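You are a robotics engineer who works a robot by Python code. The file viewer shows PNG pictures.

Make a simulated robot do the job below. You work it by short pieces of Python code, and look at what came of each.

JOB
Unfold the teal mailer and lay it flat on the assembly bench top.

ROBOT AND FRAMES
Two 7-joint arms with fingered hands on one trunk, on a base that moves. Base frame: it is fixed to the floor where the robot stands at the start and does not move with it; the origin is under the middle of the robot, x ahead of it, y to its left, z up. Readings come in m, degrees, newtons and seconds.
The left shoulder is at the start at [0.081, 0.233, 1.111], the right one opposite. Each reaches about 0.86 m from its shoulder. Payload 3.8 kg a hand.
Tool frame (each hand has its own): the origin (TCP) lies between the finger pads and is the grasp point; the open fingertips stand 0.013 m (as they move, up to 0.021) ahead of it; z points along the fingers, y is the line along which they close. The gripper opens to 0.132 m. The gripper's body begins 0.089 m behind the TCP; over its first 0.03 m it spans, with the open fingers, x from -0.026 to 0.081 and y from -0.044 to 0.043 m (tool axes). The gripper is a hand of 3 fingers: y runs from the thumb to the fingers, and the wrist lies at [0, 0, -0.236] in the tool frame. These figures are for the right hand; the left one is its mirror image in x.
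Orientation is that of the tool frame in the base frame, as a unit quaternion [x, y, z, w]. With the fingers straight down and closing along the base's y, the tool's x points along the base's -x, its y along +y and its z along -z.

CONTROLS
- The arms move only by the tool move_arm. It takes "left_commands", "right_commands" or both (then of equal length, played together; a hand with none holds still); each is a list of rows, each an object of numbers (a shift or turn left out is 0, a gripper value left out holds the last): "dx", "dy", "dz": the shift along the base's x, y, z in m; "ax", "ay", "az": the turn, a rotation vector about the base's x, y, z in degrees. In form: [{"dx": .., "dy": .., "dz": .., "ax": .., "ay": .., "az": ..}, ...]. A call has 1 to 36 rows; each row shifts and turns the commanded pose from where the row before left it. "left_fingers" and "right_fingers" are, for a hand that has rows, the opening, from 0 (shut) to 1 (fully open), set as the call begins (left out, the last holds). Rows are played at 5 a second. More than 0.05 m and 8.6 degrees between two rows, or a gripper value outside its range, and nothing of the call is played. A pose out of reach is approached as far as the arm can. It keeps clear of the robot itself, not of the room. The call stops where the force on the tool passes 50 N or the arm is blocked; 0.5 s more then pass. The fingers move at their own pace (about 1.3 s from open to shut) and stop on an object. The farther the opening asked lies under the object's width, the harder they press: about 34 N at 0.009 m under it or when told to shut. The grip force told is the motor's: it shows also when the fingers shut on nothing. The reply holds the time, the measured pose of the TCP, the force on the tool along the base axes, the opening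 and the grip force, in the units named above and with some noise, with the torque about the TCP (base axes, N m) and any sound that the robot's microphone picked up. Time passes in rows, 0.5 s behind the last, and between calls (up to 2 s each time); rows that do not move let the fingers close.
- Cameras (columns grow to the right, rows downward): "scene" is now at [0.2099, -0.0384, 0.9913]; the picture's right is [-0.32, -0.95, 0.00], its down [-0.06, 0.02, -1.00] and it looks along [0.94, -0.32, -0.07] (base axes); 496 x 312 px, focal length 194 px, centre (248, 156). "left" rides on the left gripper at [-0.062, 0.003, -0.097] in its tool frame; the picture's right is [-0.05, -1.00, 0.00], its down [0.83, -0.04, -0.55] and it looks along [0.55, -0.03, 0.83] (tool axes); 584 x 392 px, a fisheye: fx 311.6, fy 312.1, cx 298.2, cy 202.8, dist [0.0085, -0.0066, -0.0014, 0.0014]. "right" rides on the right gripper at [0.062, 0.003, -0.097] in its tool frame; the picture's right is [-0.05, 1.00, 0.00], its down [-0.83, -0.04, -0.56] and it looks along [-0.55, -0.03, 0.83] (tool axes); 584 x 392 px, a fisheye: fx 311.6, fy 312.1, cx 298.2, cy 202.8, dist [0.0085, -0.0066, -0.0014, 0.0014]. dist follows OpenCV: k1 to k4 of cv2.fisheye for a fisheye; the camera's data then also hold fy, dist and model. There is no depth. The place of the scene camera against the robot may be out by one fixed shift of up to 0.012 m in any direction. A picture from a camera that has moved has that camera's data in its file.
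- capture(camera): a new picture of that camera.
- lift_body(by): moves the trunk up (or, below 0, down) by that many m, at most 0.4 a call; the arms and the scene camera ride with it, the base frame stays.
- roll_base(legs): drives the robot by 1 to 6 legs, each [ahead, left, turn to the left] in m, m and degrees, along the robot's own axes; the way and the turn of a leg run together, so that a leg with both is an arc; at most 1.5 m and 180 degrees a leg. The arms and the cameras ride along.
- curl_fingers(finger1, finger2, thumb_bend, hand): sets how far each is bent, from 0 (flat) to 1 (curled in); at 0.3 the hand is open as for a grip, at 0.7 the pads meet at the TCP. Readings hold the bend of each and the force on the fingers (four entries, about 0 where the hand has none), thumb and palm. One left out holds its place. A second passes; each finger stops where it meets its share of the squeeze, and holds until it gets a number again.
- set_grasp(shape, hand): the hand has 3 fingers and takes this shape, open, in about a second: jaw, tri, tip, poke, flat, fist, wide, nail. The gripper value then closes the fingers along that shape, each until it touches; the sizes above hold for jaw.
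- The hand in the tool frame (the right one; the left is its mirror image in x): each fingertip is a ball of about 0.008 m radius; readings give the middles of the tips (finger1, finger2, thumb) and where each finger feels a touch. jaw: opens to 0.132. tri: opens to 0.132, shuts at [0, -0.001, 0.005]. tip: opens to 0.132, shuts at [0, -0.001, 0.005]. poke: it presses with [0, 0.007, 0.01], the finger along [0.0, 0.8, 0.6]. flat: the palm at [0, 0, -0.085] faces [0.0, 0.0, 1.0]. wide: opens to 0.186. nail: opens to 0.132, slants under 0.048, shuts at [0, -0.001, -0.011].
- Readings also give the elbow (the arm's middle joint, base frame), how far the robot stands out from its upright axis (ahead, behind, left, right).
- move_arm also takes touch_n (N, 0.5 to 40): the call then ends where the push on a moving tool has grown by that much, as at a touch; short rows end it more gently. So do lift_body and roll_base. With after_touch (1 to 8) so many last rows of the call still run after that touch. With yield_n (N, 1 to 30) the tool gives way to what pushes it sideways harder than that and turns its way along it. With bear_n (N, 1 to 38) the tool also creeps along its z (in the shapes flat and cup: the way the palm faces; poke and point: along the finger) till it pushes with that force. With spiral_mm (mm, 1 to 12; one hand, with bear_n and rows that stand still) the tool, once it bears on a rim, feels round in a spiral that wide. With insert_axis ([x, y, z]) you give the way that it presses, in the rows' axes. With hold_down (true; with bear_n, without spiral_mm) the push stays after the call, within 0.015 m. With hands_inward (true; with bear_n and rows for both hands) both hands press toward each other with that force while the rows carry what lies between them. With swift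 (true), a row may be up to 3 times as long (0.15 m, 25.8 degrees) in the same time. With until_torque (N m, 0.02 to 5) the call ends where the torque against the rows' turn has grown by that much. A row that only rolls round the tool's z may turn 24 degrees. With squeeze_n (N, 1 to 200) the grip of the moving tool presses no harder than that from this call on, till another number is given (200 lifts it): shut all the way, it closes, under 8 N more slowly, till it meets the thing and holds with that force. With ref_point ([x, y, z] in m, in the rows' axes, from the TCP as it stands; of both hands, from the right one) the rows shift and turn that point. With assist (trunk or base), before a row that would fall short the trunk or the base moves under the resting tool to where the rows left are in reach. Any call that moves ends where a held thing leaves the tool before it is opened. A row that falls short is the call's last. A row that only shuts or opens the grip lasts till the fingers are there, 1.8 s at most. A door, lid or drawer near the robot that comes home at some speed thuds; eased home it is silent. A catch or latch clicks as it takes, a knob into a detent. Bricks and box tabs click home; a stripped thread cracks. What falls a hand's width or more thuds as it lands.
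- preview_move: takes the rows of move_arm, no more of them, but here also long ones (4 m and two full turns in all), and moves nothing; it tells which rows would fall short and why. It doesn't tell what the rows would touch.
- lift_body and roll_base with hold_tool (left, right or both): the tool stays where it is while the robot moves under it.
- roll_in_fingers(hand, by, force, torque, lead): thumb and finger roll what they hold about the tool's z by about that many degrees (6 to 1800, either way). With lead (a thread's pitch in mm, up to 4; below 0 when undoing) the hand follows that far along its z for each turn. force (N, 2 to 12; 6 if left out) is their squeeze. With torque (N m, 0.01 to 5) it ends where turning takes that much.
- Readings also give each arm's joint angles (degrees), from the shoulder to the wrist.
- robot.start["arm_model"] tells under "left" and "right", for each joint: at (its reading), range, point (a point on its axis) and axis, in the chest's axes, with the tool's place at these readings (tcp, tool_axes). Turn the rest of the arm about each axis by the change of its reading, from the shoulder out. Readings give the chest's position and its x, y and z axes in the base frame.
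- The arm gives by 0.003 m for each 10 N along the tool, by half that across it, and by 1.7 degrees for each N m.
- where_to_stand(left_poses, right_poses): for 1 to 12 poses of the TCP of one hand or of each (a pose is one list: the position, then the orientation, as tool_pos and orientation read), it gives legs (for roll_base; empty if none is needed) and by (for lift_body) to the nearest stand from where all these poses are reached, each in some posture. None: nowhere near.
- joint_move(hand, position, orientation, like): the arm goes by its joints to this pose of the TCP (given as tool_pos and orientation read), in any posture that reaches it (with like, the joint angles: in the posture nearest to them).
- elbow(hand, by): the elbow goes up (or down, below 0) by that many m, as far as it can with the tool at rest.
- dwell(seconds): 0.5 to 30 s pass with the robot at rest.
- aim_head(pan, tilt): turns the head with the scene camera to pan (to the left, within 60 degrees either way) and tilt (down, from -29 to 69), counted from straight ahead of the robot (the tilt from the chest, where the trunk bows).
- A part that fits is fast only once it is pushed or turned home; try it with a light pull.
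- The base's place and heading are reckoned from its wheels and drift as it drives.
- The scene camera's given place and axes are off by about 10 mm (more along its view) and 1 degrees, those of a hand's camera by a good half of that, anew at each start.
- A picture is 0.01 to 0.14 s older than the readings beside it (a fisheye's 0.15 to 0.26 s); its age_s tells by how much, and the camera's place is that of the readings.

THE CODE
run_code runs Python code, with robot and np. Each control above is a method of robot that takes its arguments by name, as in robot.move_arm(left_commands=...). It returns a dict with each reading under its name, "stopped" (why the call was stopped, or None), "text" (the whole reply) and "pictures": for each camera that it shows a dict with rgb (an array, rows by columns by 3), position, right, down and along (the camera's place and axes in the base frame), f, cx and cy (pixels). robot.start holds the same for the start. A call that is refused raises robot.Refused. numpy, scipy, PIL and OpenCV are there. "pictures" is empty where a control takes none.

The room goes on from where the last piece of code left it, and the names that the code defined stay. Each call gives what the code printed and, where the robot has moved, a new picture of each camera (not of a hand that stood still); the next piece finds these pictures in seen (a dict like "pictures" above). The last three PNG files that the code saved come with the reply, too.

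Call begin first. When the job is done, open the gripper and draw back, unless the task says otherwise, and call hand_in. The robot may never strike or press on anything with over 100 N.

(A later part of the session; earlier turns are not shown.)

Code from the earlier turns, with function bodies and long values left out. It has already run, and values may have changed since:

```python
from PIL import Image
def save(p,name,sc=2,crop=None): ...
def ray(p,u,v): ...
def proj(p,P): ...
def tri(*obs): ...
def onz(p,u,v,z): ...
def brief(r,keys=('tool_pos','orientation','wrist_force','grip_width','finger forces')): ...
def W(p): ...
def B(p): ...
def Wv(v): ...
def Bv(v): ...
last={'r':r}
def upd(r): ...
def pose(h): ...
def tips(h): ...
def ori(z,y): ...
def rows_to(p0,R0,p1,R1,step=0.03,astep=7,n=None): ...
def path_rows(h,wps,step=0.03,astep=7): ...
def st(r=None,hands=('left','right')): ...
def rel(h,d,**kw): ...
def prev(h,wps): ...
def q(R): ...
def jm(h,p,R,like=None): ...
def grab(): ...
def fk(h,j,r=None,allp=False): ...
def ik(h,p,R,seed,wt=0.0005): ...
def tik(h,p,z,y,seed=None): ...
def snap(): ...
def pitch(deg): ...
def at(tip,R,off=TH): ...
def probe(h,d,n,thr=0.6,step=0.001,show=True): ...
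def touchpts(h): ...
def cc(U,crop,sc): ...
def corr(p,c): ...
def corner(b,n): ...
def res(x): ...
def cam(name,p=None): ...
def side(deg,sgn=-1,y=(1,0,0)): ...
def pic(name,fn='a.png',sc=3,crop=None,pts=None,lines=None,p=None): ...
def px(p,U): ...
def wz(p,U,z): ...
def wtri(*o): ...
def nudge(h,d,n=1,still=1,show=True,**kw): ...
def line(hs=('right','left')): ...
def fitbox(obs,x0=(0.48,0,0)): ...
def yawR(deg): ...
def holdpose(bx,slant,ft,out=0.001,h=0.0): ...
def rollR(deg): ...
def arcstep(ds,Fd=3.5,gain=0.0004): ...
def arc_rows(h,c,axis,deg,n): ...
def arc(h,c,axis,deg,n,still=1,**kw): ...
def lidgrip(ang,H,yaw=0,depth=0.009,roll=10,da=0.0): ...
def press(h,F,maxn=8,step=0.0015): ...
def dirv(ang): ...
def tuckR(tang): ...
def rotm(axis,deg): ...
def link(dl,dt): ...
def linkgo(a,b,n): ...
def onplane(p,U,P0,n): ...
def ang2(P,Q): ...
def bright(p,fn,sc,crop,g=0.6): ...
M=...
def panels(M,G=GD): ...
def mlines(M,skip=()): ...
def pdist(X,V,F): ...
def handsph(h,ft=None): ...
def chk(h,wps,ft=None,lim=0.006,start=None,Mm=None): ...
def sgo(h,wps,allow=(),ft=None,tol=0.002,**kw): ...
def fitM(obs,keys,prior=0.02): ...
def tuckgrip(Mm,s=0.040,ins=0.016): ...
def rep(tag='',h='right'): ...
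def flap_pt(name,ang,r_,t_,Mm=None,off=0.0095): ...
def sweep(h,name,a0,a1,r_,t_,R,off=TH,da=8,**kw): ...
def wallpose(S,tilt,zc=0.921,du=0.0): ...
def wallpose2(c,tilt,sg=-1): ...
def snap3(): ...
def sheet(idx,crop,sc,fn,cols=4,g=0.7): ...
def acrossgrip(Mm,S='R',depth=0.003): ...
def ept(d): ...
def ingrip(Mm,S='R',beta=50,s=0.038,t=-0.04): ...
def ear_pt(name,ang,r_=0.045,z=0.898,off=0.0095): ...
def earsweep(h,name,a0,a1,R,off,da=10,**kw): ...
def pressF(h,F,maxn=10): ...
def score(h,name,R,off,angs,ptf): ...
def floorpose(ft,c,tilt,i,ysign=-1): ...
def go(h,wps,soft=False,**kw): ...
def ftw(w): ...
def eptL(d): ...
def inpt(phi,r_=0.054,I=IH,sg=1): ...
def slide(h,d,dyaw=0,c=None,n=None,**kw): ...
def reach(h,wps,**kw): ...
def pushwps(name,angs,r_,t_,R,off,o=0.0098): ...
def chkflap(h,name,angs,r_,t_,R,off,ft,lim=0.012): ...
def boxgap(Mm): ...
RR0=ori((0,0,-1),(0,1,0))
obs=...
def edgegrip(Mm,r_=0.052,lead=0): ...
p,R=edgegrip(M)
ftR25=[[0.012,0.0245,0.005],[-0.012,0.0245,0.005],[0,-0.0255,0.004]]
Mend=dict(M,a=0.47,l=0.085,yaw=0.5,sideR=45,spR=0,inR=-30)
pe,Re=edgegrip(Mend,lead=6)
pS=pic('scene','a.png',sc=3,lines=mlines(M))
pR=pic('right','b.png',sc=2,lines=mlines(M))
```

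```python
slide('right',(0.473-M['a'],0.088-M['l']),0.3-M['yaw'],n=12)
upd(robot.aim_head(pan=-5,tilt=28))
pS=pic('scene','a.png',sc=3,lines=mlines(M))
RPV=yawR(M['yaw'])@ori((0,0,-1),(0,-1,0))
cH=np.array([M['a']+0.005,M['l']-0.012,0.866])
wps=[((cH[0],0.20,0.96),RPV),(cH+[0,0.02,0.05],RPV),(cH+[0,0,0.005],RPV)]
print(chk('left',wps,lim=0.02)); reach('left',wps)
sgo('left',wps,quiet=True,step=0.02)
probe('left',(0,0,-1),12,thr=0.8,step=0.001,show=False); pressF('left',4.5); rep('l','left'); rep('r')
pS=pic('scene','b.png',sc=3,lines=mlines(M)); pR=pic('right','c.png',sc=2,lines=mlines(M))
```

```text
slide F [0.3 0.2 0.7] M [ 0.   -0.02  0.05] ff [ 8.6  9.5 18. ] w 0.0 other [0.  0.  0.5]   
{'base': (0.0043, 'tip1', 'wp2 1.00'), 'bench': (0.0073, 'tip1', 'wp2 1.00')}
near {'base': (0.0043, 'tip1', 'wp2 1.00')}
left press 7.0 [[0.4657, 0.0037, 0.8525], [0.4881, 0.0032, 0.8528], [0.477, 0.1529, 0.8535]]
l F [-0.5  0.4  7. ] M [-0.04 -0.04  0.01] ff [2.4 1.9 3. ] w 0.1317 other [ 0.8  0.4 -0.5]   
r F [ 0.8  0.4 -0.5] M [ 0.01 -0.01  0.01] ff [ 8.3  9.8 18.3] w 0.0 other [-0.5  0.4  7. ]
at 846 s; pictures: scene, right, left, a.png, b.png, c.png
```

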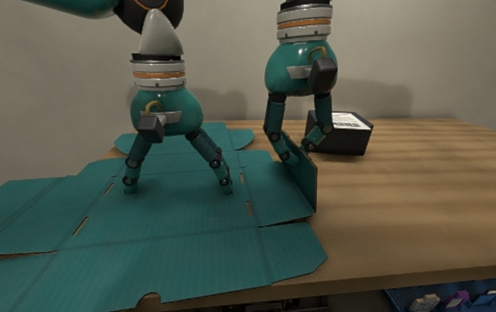

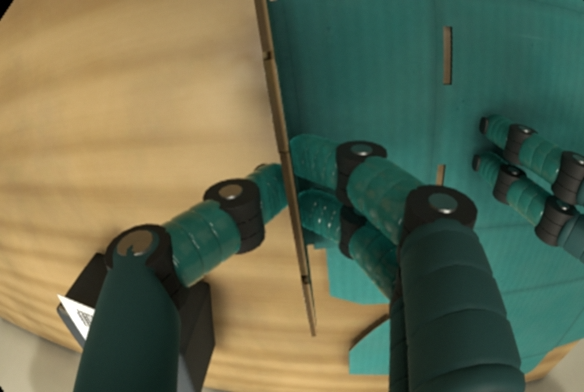

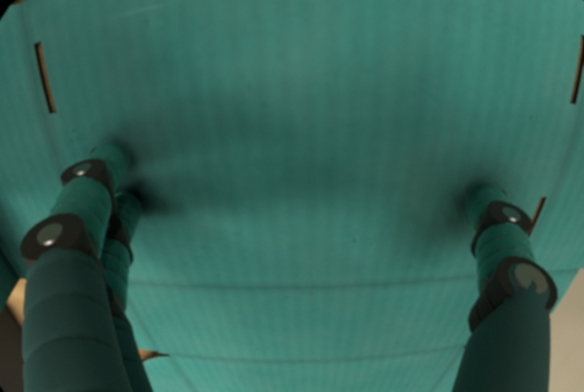

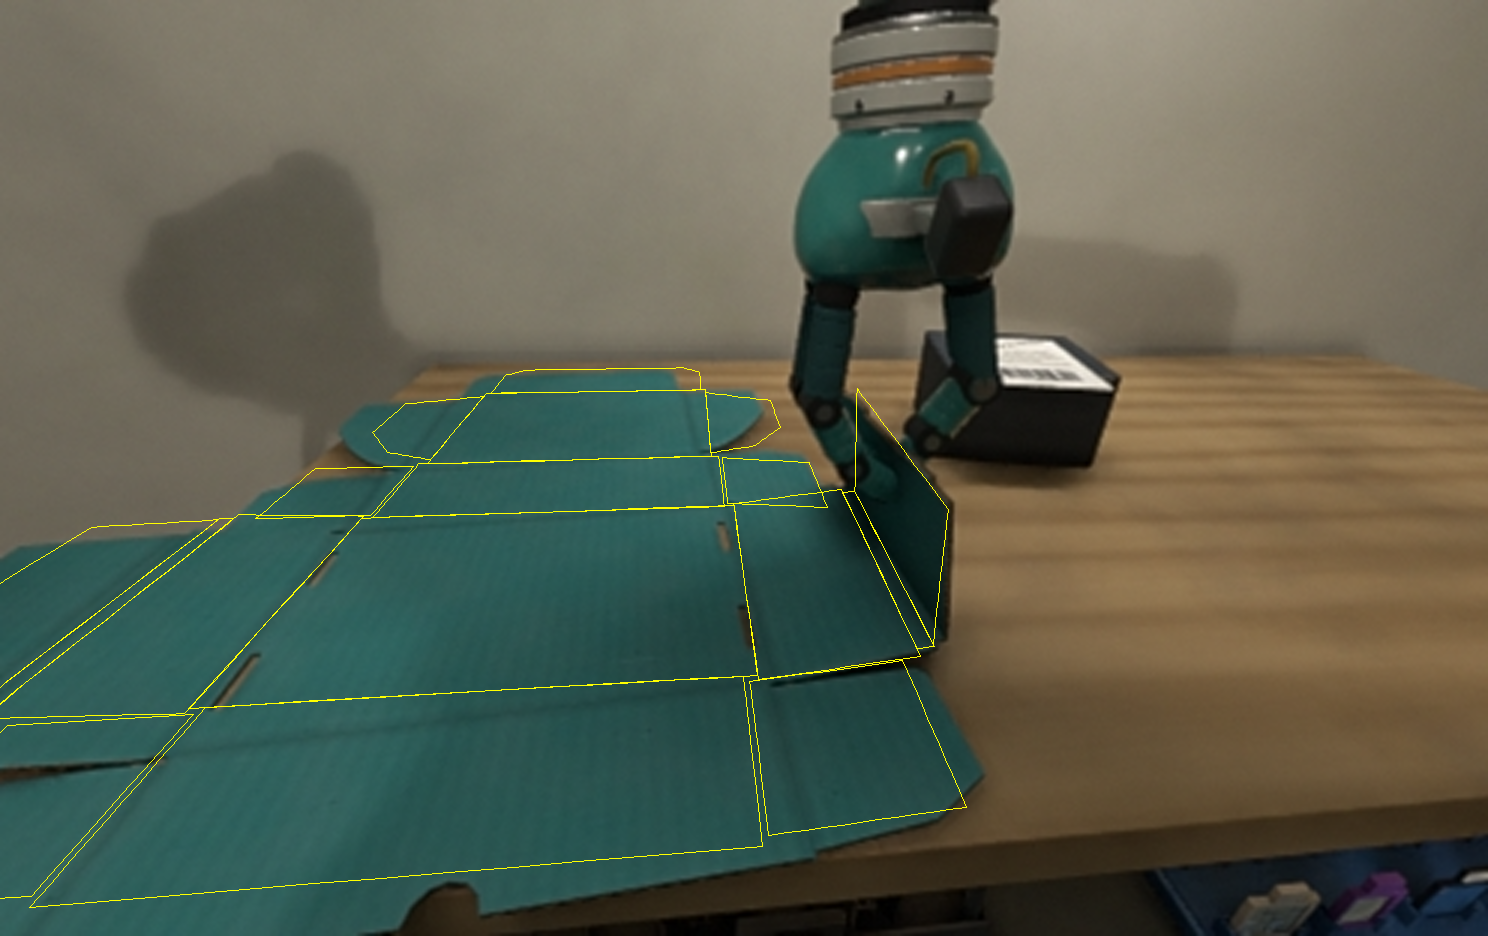

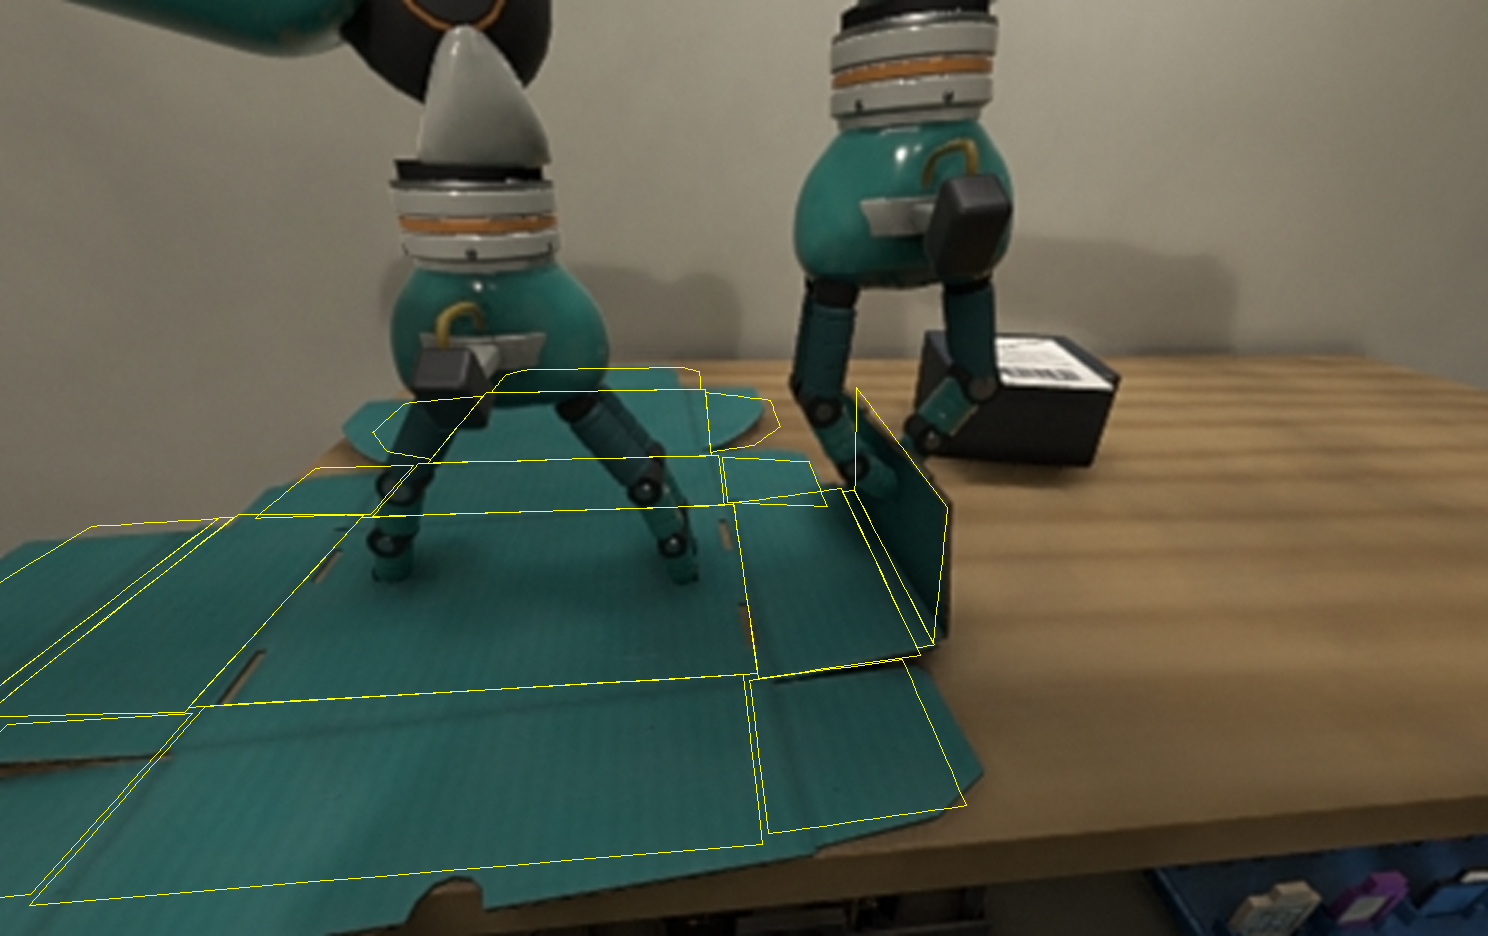

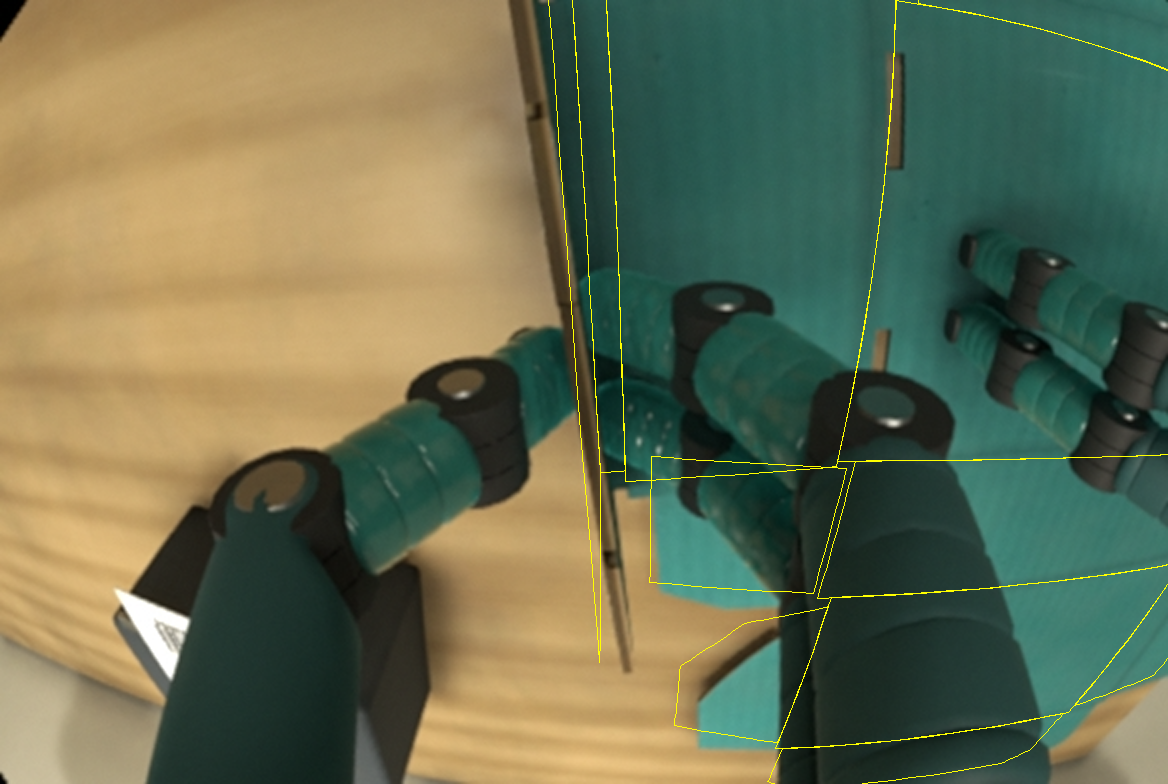

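```python
M.update(a=0.462,yaw=4.3)
obs=[(pS,'base',3,(160,757)),(pS,'base',0,(783,684)),(pS,'base',2,(335,530)),(pS,'inR',1,(950,500)),(pS,'inR',0,(948,637)),(pS,'front',(1,2),(600,890)),(pS,'front',(1,2),(350,930)),
     (pR,'inR',2,(627,672)),(pR,'inR',(1,2),(522,10)),(pR,'inR',(1,2),(572,330))]
fitM(obs,['a','l','yaw','sideR','inR'])
T=tips('right'); g=((T[0]+T[1])/2+T[2])/2; V,F=panels(M)['inR']; print('grip in panel frame',(g-F[0])@F[1],(g-F[0])@F[2],(g-F[0])@F[3])
rG=float((g-F[0])@F[1]); tG=float((g-F[0])@F[2])
# put the model through the measured grip point
M['l']+=float((g-F[0])@F[3])
p,R=pose('right'); offG=R.T@(g-p); print(offG)
def gpose(side,inn,lead=0,dl=0):
    Mm=dict(M,sideR=side,spR=0,inR=inn); V,F=panels(Mm)['inR']; c=F[0]+rG*F[1]+tG*F[2]+yawR(M['yaw'])@np.array([0,-dl,0])
    R=rotm(yawR(M['yaw'])[:,0],lead)@ori(-F[1],F[3]); return c-R@offG,R
print(gpose(M['sideR'],M['inR']+2)[0],p)
FR=[]
for side,inn,lead in ((M['sideR']+1,M['inR']+1,0),(12,72,3),(17,56,6),(22,40,6)):
    go('right',[gpose(side,inn,lead)],step=0.005,astep=4,quiet=True); rep('%d %d'%(side,inn)); FR.append((cam('scene'),dict(M,sideR=side,spR=0,inR=inn)))
    if np.linalg.norm(last['r']['right_wrist_force'])>10: break
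def showFR(fn,crop=(220,100,400,260),sc=3.6,cols=2):
    ims=[]
    for p_,Mm in FR:
        pic('scene','t.png',sc=sc,crop=crop,p=p_,lines=[(V[i],V[(i+1)%4]) for k,(V,F) in panels(Mm).items() if k in('sideR','inR') for i in range(4)]); ims.append(np.array(Image.open('t.png')))
    while len(ims)%cols: ims.append(ims[0]*0)
    import os; os.remove('t.png')
    save(np.vstack([np.hstack(ims[i:i+cols]) for i in range(0,len(ims),cols)]),fn,1)
showFR('a.png')
```

```text
{'a': 0.4594, 'l': 0.0861, 'yaw': 4.5785, 'sideR': 8.4116, 'inR': 86.449} res [ 2.  -0.9 -2.9 -0.9  0.8  2.7  2.3  0.7 -0.6 -0.2 -0.3 -1.   0.6  0.1
  0.   0.1]
grip in panel frame 0.04919744009672504 0.0004295742429637372 -0.0005278224712341902
[0.0001 0.0004 0.0044]
[ 0.4751 -0.104   0.9166] [ 0.4751 -0.1039  0.9169]
9 87 F [ 1.7  0.2 -0.4] M [ 0.01  0.02 -0.02] ff [ 9.7  7.9 17. ] w 0.0 other [-0.   0.2  6.3]   
12 72 F [-0.6  0.2 -0.1] M [-0.03  0.04  0.03] ff [ 9.4  8.1 17.6] w 0.0 other [0.7 0.5 6.1]   
17 56 F [ 1.6  0.4 -1.5] M [-0.05  0.01  0.03] ff [ 9.5  8.9 18.4] w 0.0 other [-1.2  0.9  5.7]   
22 40 F [-1.1  0.3 -0.7] M [-0.02  0.01  0.01] ff [ 9.3  9.2 18.9] w 0.0 other [-0.8 -0.9  6. ]
at 851 s; pictures: scene, right, a.png
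```

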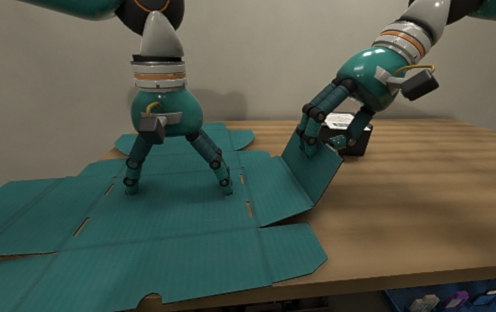

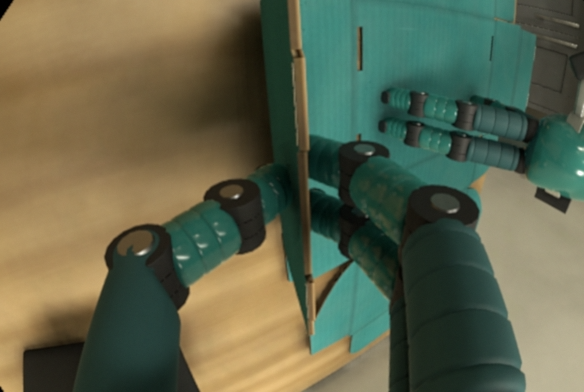

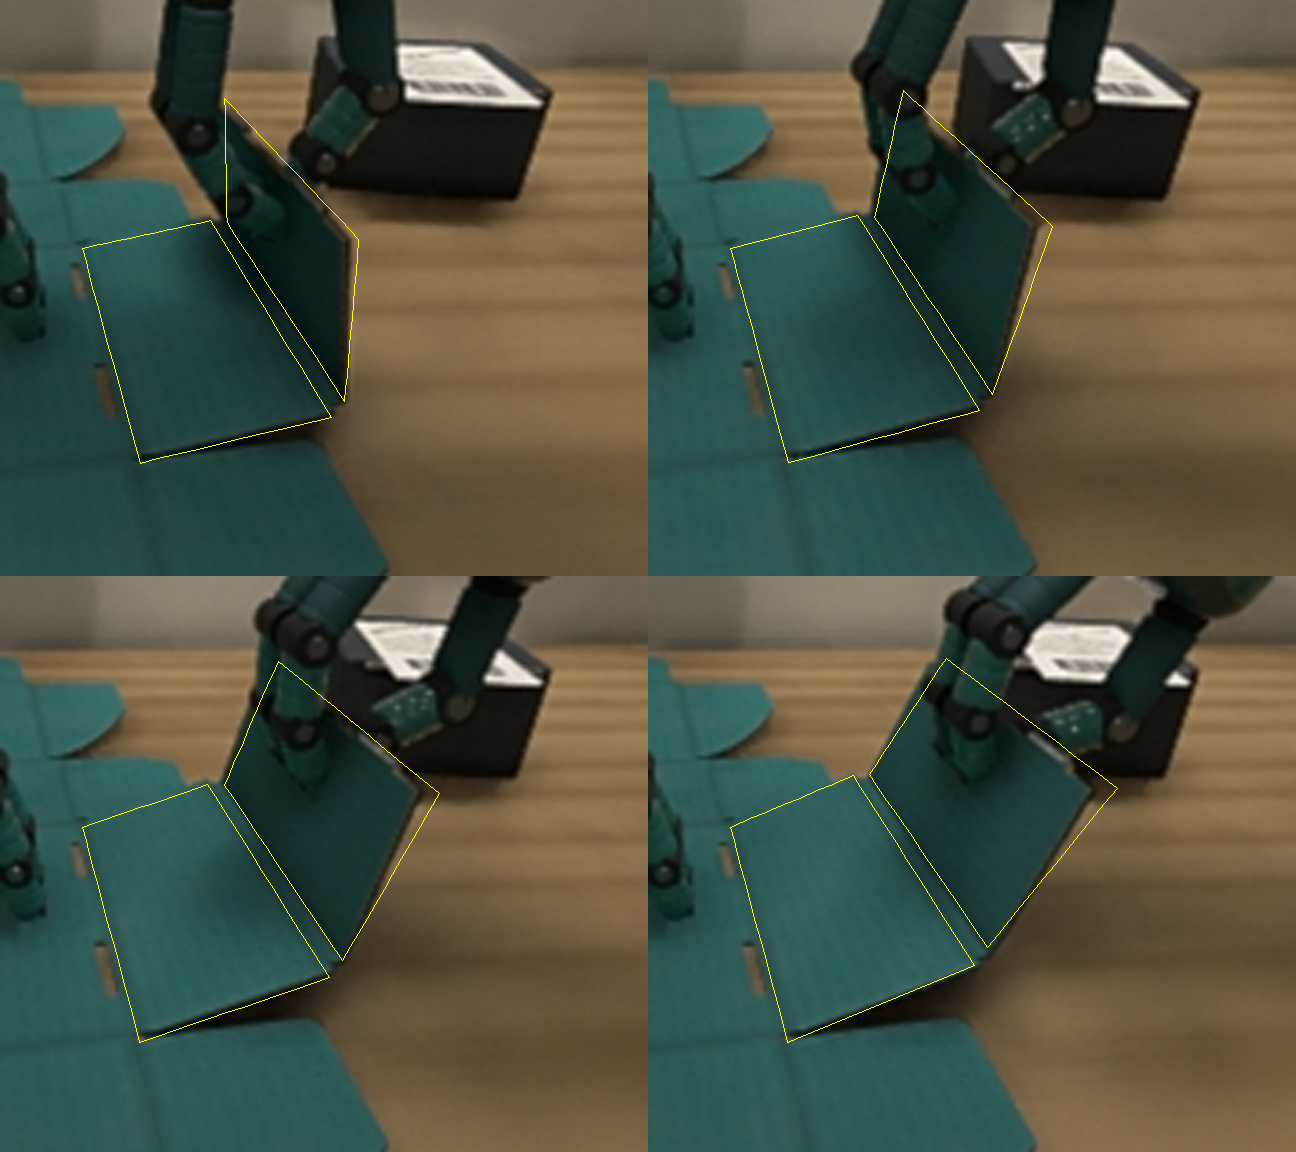

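```python
upd(robot.move_arm(right_commands=[{}]*2,right_fingers=0,squeeze_n=28))
FR=[]
for side,inn,lead,dl in ((26,28,12,0.001),(30,15,14,0.002),(33,5,16,0.003),(36,-3,18,0.003)):
    go('right',[gpose(side,inn,lead,dl)],step=0.004,astep=4,quiet=True); rep('%d %d'%(side,inn)); FR.append((cam('scene'),dict(M,sideR=side,spR=0,inR=inn)))
    if np.linalg.norm(last['r']['right_wrist_force'])>10: break
print(tips('right'),touchpts('right'))
showFR('a.png'); pR=pic('right','c.png',sc=2)
```

```text
26 28 F [ 1.4 -0.  -0.9] M [-0.09  0.   -0.04] ff [14.8 13.3 28.8] w 0.0 other [-1.   0.1  5.7]   
30 15 F [-0.9  0.9 -0.7] M [-0.06  0.04  0.01] ff [13.7 13.6 27.9] w 0.0 other [ 0.2 -0.8  4.6]   
33 5 F [ 2.  -0.4 -0.5] M [-0.06  0.01 -0.01] ff [14.1 13.8 29. ] w 0.0 other [-0.5  1.1  5.8]   
36 -3 F [-0.1 -0.8 -0.7] M [-0.12 -0.03  0.01] ff [14.6 14.3 30.3] w 0.0 other [0.8 0.4 5.4]   
[[ 0.4656 -0.1378  0.933 ]
 [ 0.49   -0.1367  0.9325]
 [ 0.4792 -0.1433  0.9203]] [[0.4671, -0.1413, 0.9297], [0.4914, -0.1405, 0.9282], [0.4787, -0.1404, 0.925]]
at 856 s; pictures: scene, right, a.png, c.png
```

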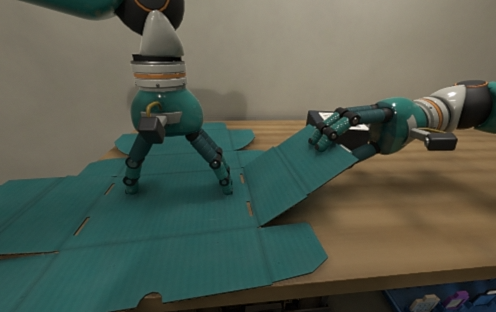

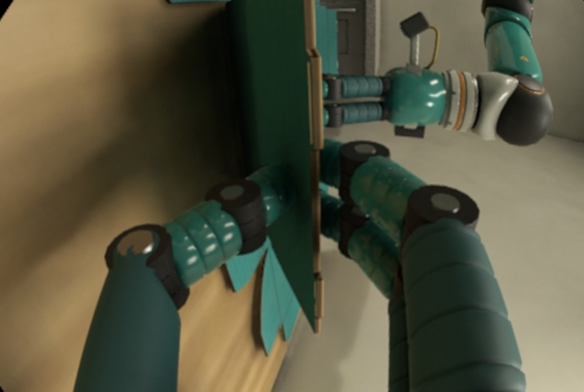

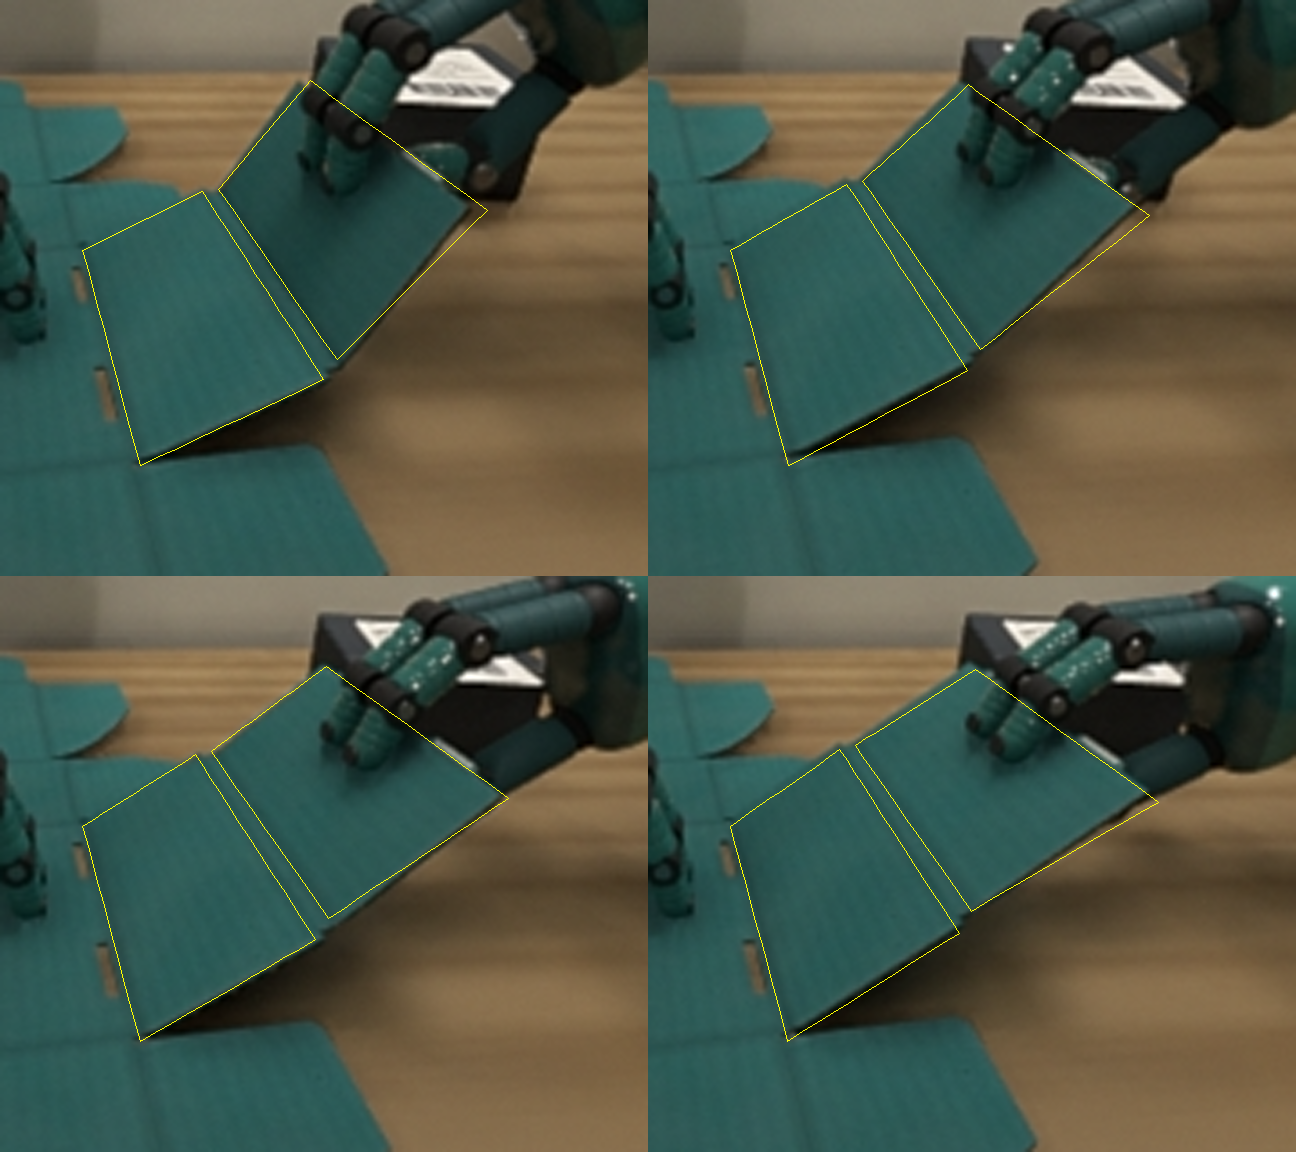

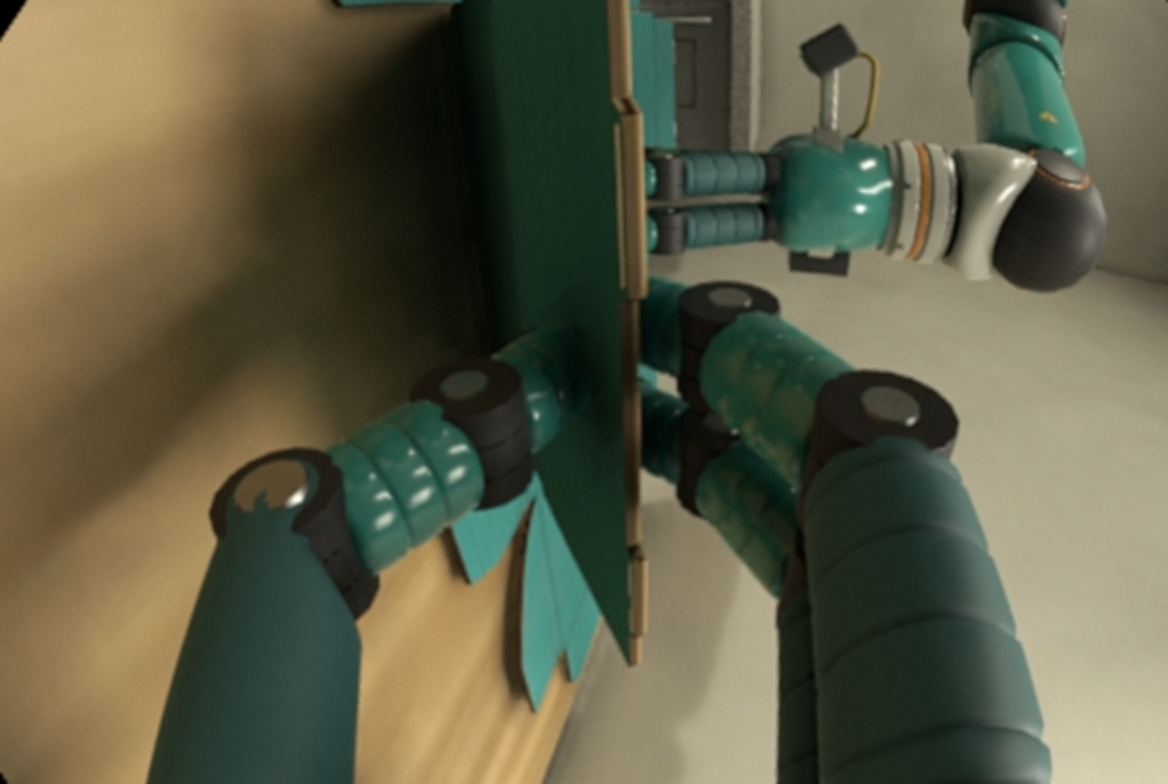

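```python
FR=[]
wp=[gpose(s_,i_,18,0.002) for s_,i_ in ((42,-10),(55,-30))]; reach('right',wp)
print(chk('right',wp,lim=0.03,Mm=dict(M,sideR=0,inR=0)))
for side,inn,lead,dl in ((42,-10,19,0.0025),(47,-17,19,0.002),(52,-24,19,0.002),(56,-30,19,0.002)):
    go('right',[gpose(side,inn,lead,dl)],step=0.004,astep=4,quiet=True); rep('%d %d'%(side,inn)); FR.append((cam('scene'),dict(M,sideR=side,spR=0,inR=inn)))
    if np.linalg.norm(last['r']['right_wrist_force'])>10: break
print(tips('right'),touchpts('right'))
showFR('a.png'); pS=pic('scene','b.png',sc=7,crop=(230,100,400,250))
```

```text
{}
42 -10 F [ 0.6 -3.3  0.1] M [-0.11 -0.    0.02] ff [14.9 13.9 30.1] w 0.0 other [-0.   0.2  6.3]   
47 -17 F [ 1.5 -2.4 -0.1] M [-0.06  0.02  0.01] ff [15.  13.8 29.3] w 0.0 other [-0.1 -0.3  5.8]   
52 -24 F [ 1.7 -3.5  2.8] M [-0.02  0.01  0.02] ff [14.5 14.2 28.7] w 0.0 other [-0.6  0.6  7.6]   
56 -30 F [ 0.5 -2.8  1.2] M [-0.02 -0.    0.  ] ff [14.6 14.  28.5] w 0.0 other [-0.4  1.3  7.4]   
[[ 0.4636 -0.1215  0.946 ]
 [ 0.4876 -0.1199  0.9449]
 [ 0.4766 -0.1249  0.932 ]] [[0.4656, -0.1238, 0.9405], [0.4885, -0.1216, 0.9405], [0.4759, -0.1223, 0.9363]]
at 859 s; pictures: scene, right, a.png, b.png
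```

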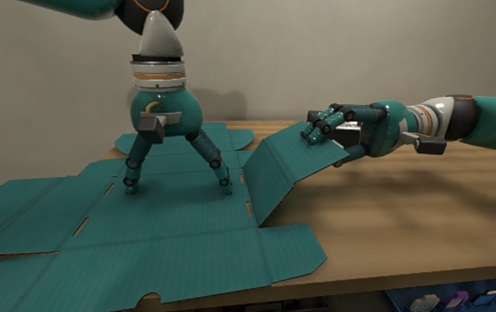

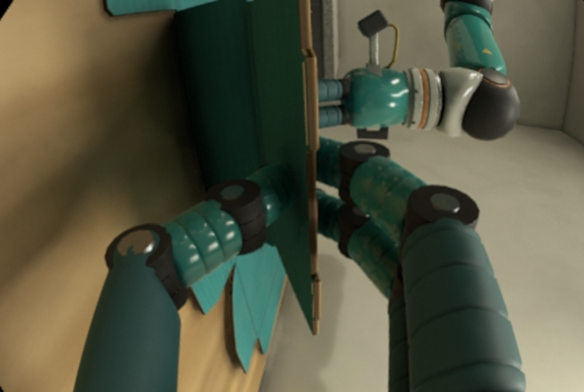

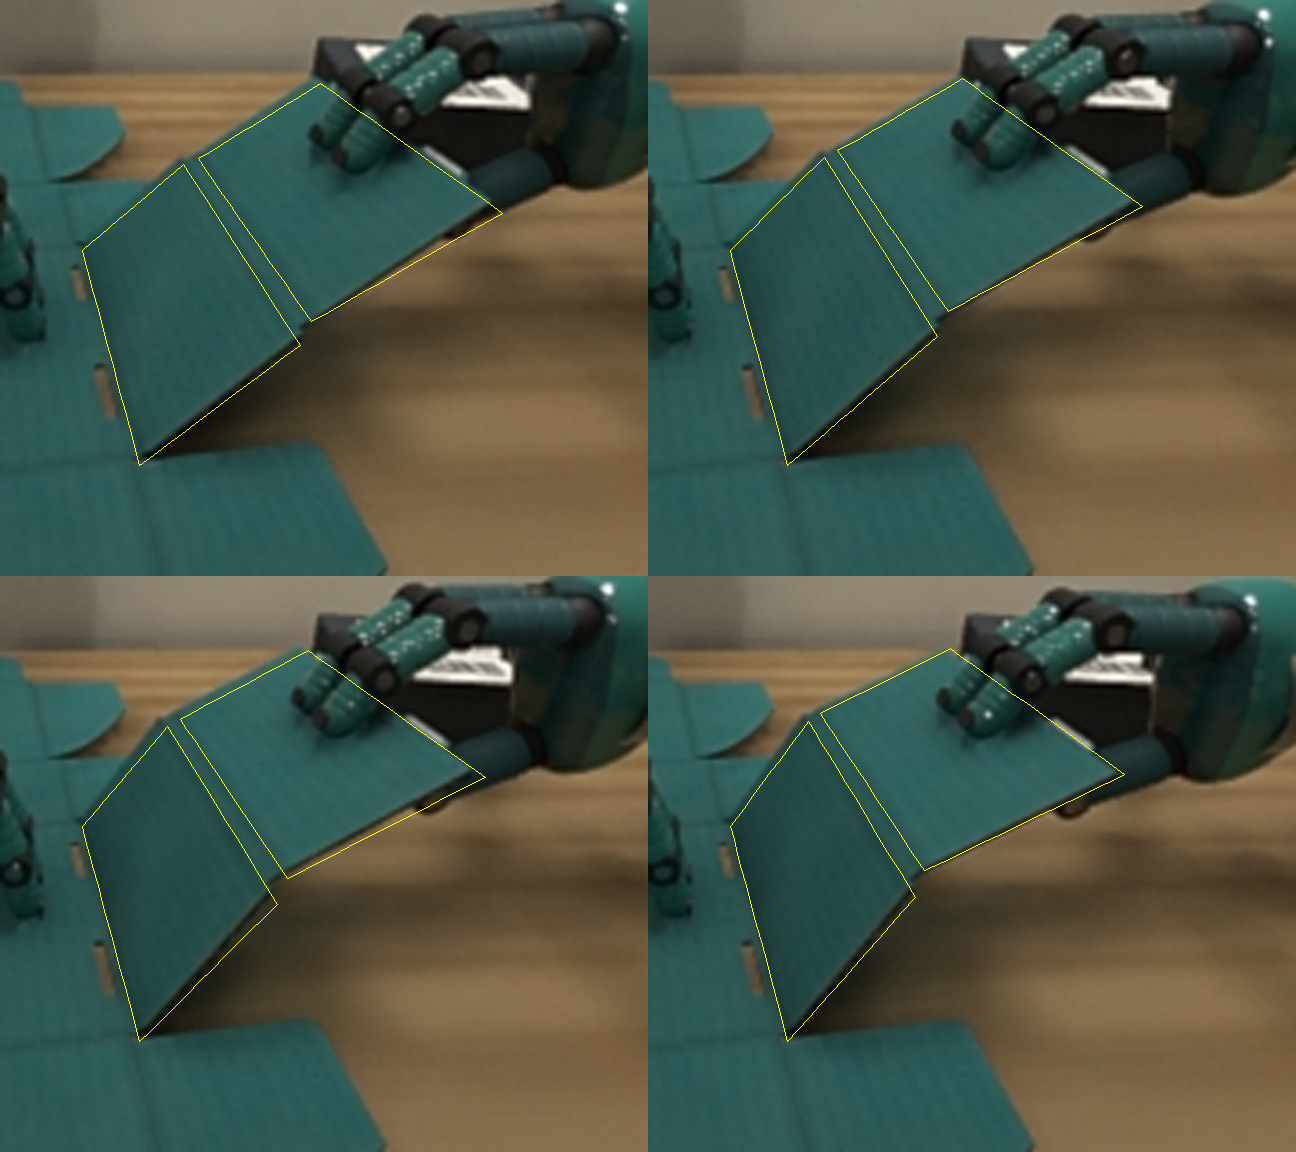

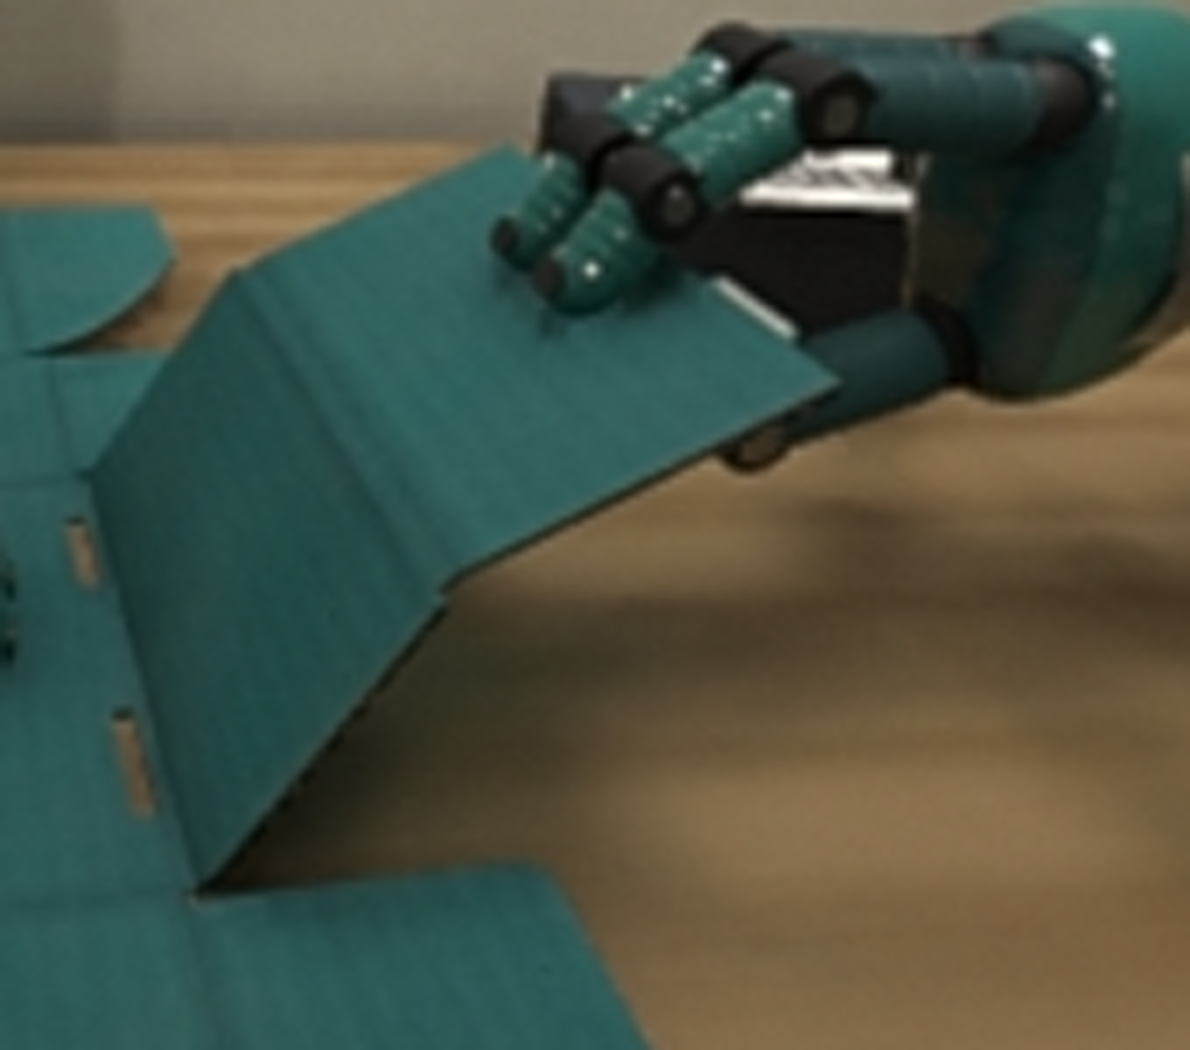

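```python
for side,inn,lead,dl in ((50,-20,10,0.002),(44,-10,3,0.002),(39,-5,0,0.001)):
    go('right',[gpose(side,inn,lead,dl)],step=0.004,astep=4,quiet=True); rep('%d %d'%(side,inn))
upd(robot.move_arm(right_commands=[{}]*5,right_fingers=0.3,squeeze_n=8)); rep('open')
M.update(sideR=39,spR=0,inR=-5)
pS=pic('scene','a.png',sc=7,crop=(230,100,400,250),lines=mlines(M)); pR=pic('right','c.png',sc=2,lines=mlines(M))
```

```text
50 -20 F [ 1.6 -2.6  2.5] M [-0.    0.01  0.03] ff [14.4 14.1 28.1] w 0.0 other [-0.2  0.7  5.4]   
44 -10 F [ 2.3 -3.6  3.7] M [ 0.06  0.02 -0.05] ff [14.6 13.5 27.7] w 0.0 other [-0.6  0.3  6.3]   
39 -5 F [-0.5 -3.2  1.8] M [0.01 0.02 0.  ] ff [14.2 13.3 27.8] w 0.0 other [-0.5  0.9  5.9]   
open F [0.7 0.7 0.6] M [-0.04 -0.03  0.  ] ff [0.  0.1 0. ] w 0.0388 other [-0.2  2.3  6.4]
at 865 s; pictures: scene, right, a.png, c.png
```

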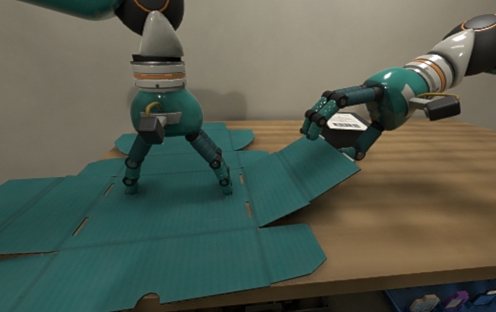

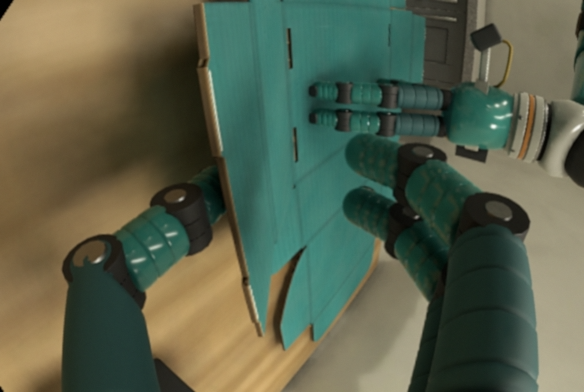

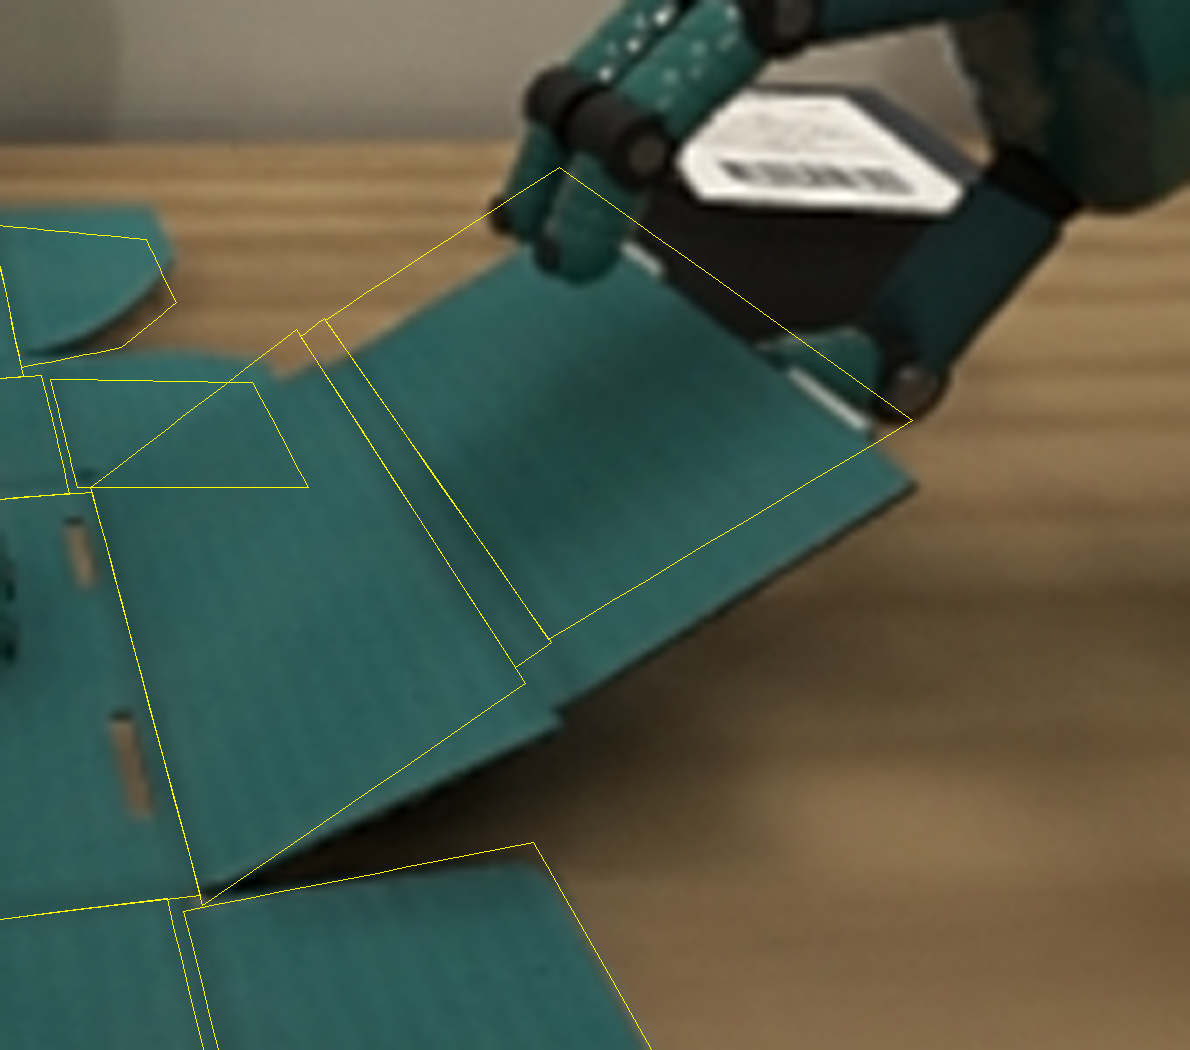

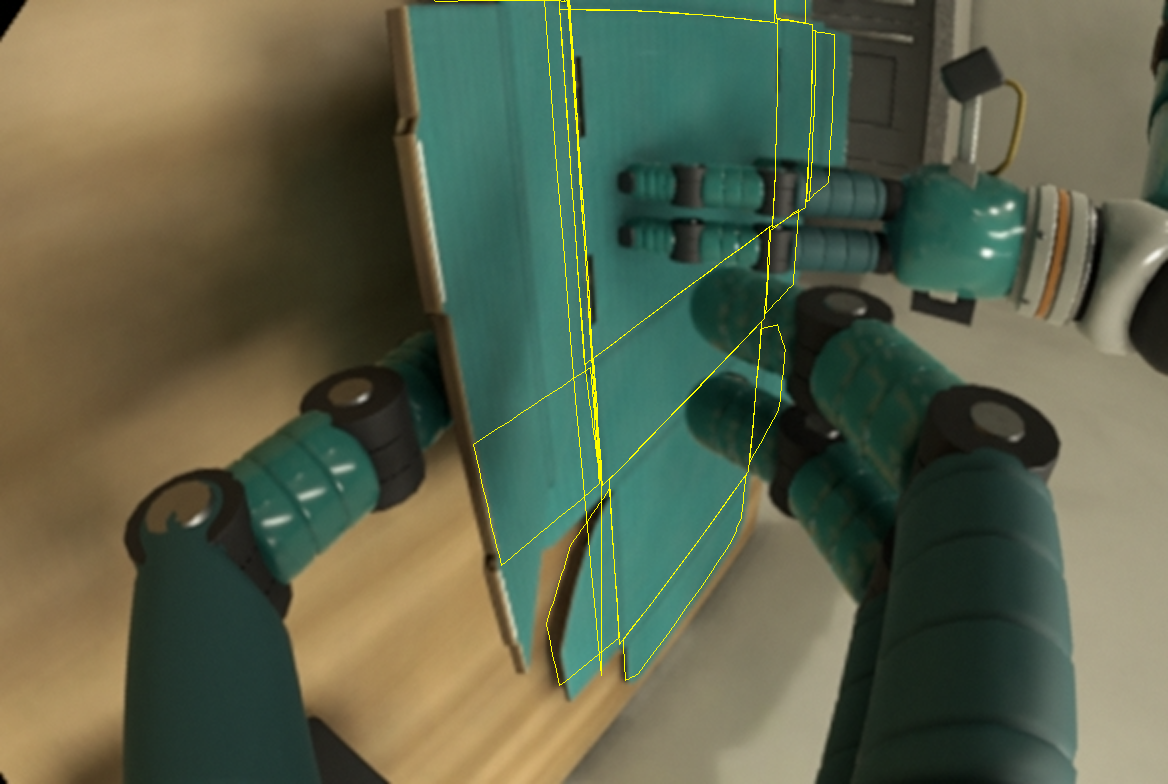

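```python
M.update(sideR=27,inR=7,dustR=8,eBR=0)
fitM([(pS,'sideR',1,(563,722)),(pS,'inR',1,(917,487)),(pS,'inR',3,(370,345)),(pR,'inR',2,(520,668)),(pR,'inR',1,(400,8))],['sideR','inR'])
rest=M['inR']; s0=M['sideR']
go('right',[gpose(s0,rest,0,0)],step=0.004,astep=4,quiet=True)
upd(robot.move_arm(right_commands=[{}]*3,right_fingers=0,squeeze_n=5)); upd(robot.dwell(seconds=0.8))
upd(robot.move_arm(right_commands=[{}]*3,right_fingers=0,squeeze_n=28)); rep('pinch'); pressF('left',5)
T=tips('right'); g=((T[0]+T[1])/2+T[2])/2; V,F=panels(M)['inR']; print('grip',(g-F[0])@F[1],(g-F[0])@F[2],(g-F[0])@F[3])
rG=float((g-F[0])@F[1]); tG=float((g-F[0])@F[2]); p,R=pose('right'); offG=R.T@(g-p)
tgt=-31-(rest+4); print('target',tgt)
reach('right',[gpose(40,-8,12,0.002),gpose(26-tgt,tgt,19,0.002)])
FR=[]
for side,inn,lead,dl in ((33,0,8,0.001),(40,-9,13,0.002),(48,-20,17,0.002),(56,-30,19,0.002),(62,(tgt-30)/2,19,0.002),(26-tgt,tgt,19,0.002)):
    go('right',[gpose(side,inn,lead,dl)],step=0.004,astep=4,quiet=True); rep('%d %d'%(side,inn)); FR.append((cam('scene'),dict(M,sideR=side,spR=0,inR=inn)))
    if np.linalg.norm(last['r']['right_wrist_force'])>10: break
showFR('a.png',sc=2.6,cols=3); pS=pic('scene','b.png',sc=7,crop=(230,100,400,250))
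```

```text
{'sideR': 27.5538, 'inR': 4.5581} res [-0.9  1.4  3.1  0.7 -2.5  2.6  2.   3.8 -2.4 -7.8]
pinch F [0.1 0.4 0.2] M [ 0.02 -0.03  0.02] ff [11.  14.1 25. ] w 0.0 other [0.1 0.5 6.1]   
left press 6.0 [[0.4688, 0.0026, 0.8518], [0.4914, 0.0033, 0.8527], [0.4802, 0.1511, 0.8526]]
grip 0.04713272102400828 0.0021162603496101234 -0.0006519736177491236
target -39.558099999999996
33 0 F [ 0.8  1.6 -1.5] M [-0.03 -0.02  0.03] ff [11.3 14.8 26.5] w 0.0 other [-1.3 -1.   6.9]   
40 -9 F [-0.8  1.3 -2.7] M [-0.07 -0.05 -0.01] ff [11.1 15.1 27.2] w 0.0 other [-0.2 -0.6  6.1]   
48 -20 F [-0.6  2.1 -2.9] M [-0.12 -0.06  0.07] ff [11.1 16.4 29.3] w 0.0 other [ 0.7 -1.3  5.1]   
56 -30 F [-0.7 -0.7 -1.8] M [-0.04 -0.04  0.05] ff [12.3 16.3 30.3] w 0.0 other [ 1.2 -0.3  6.6]   
62 -34 F [-0.1 -2.2 -1. ] M [-0.07 -0.02 -0.01] ff [12.2 16.5 29.9] w 0.0 other [ 0.3 -0.5  6.6]   
65 -39 F [-1.2 -1.6 -0.9] M [-0.12 -0.05  0.07] ff [11.8 16.6 29.6] w 0.0 other [ 0.6 -1.5  7. ]
at 877 s; pictures: scene, right, a.png, b.png
```

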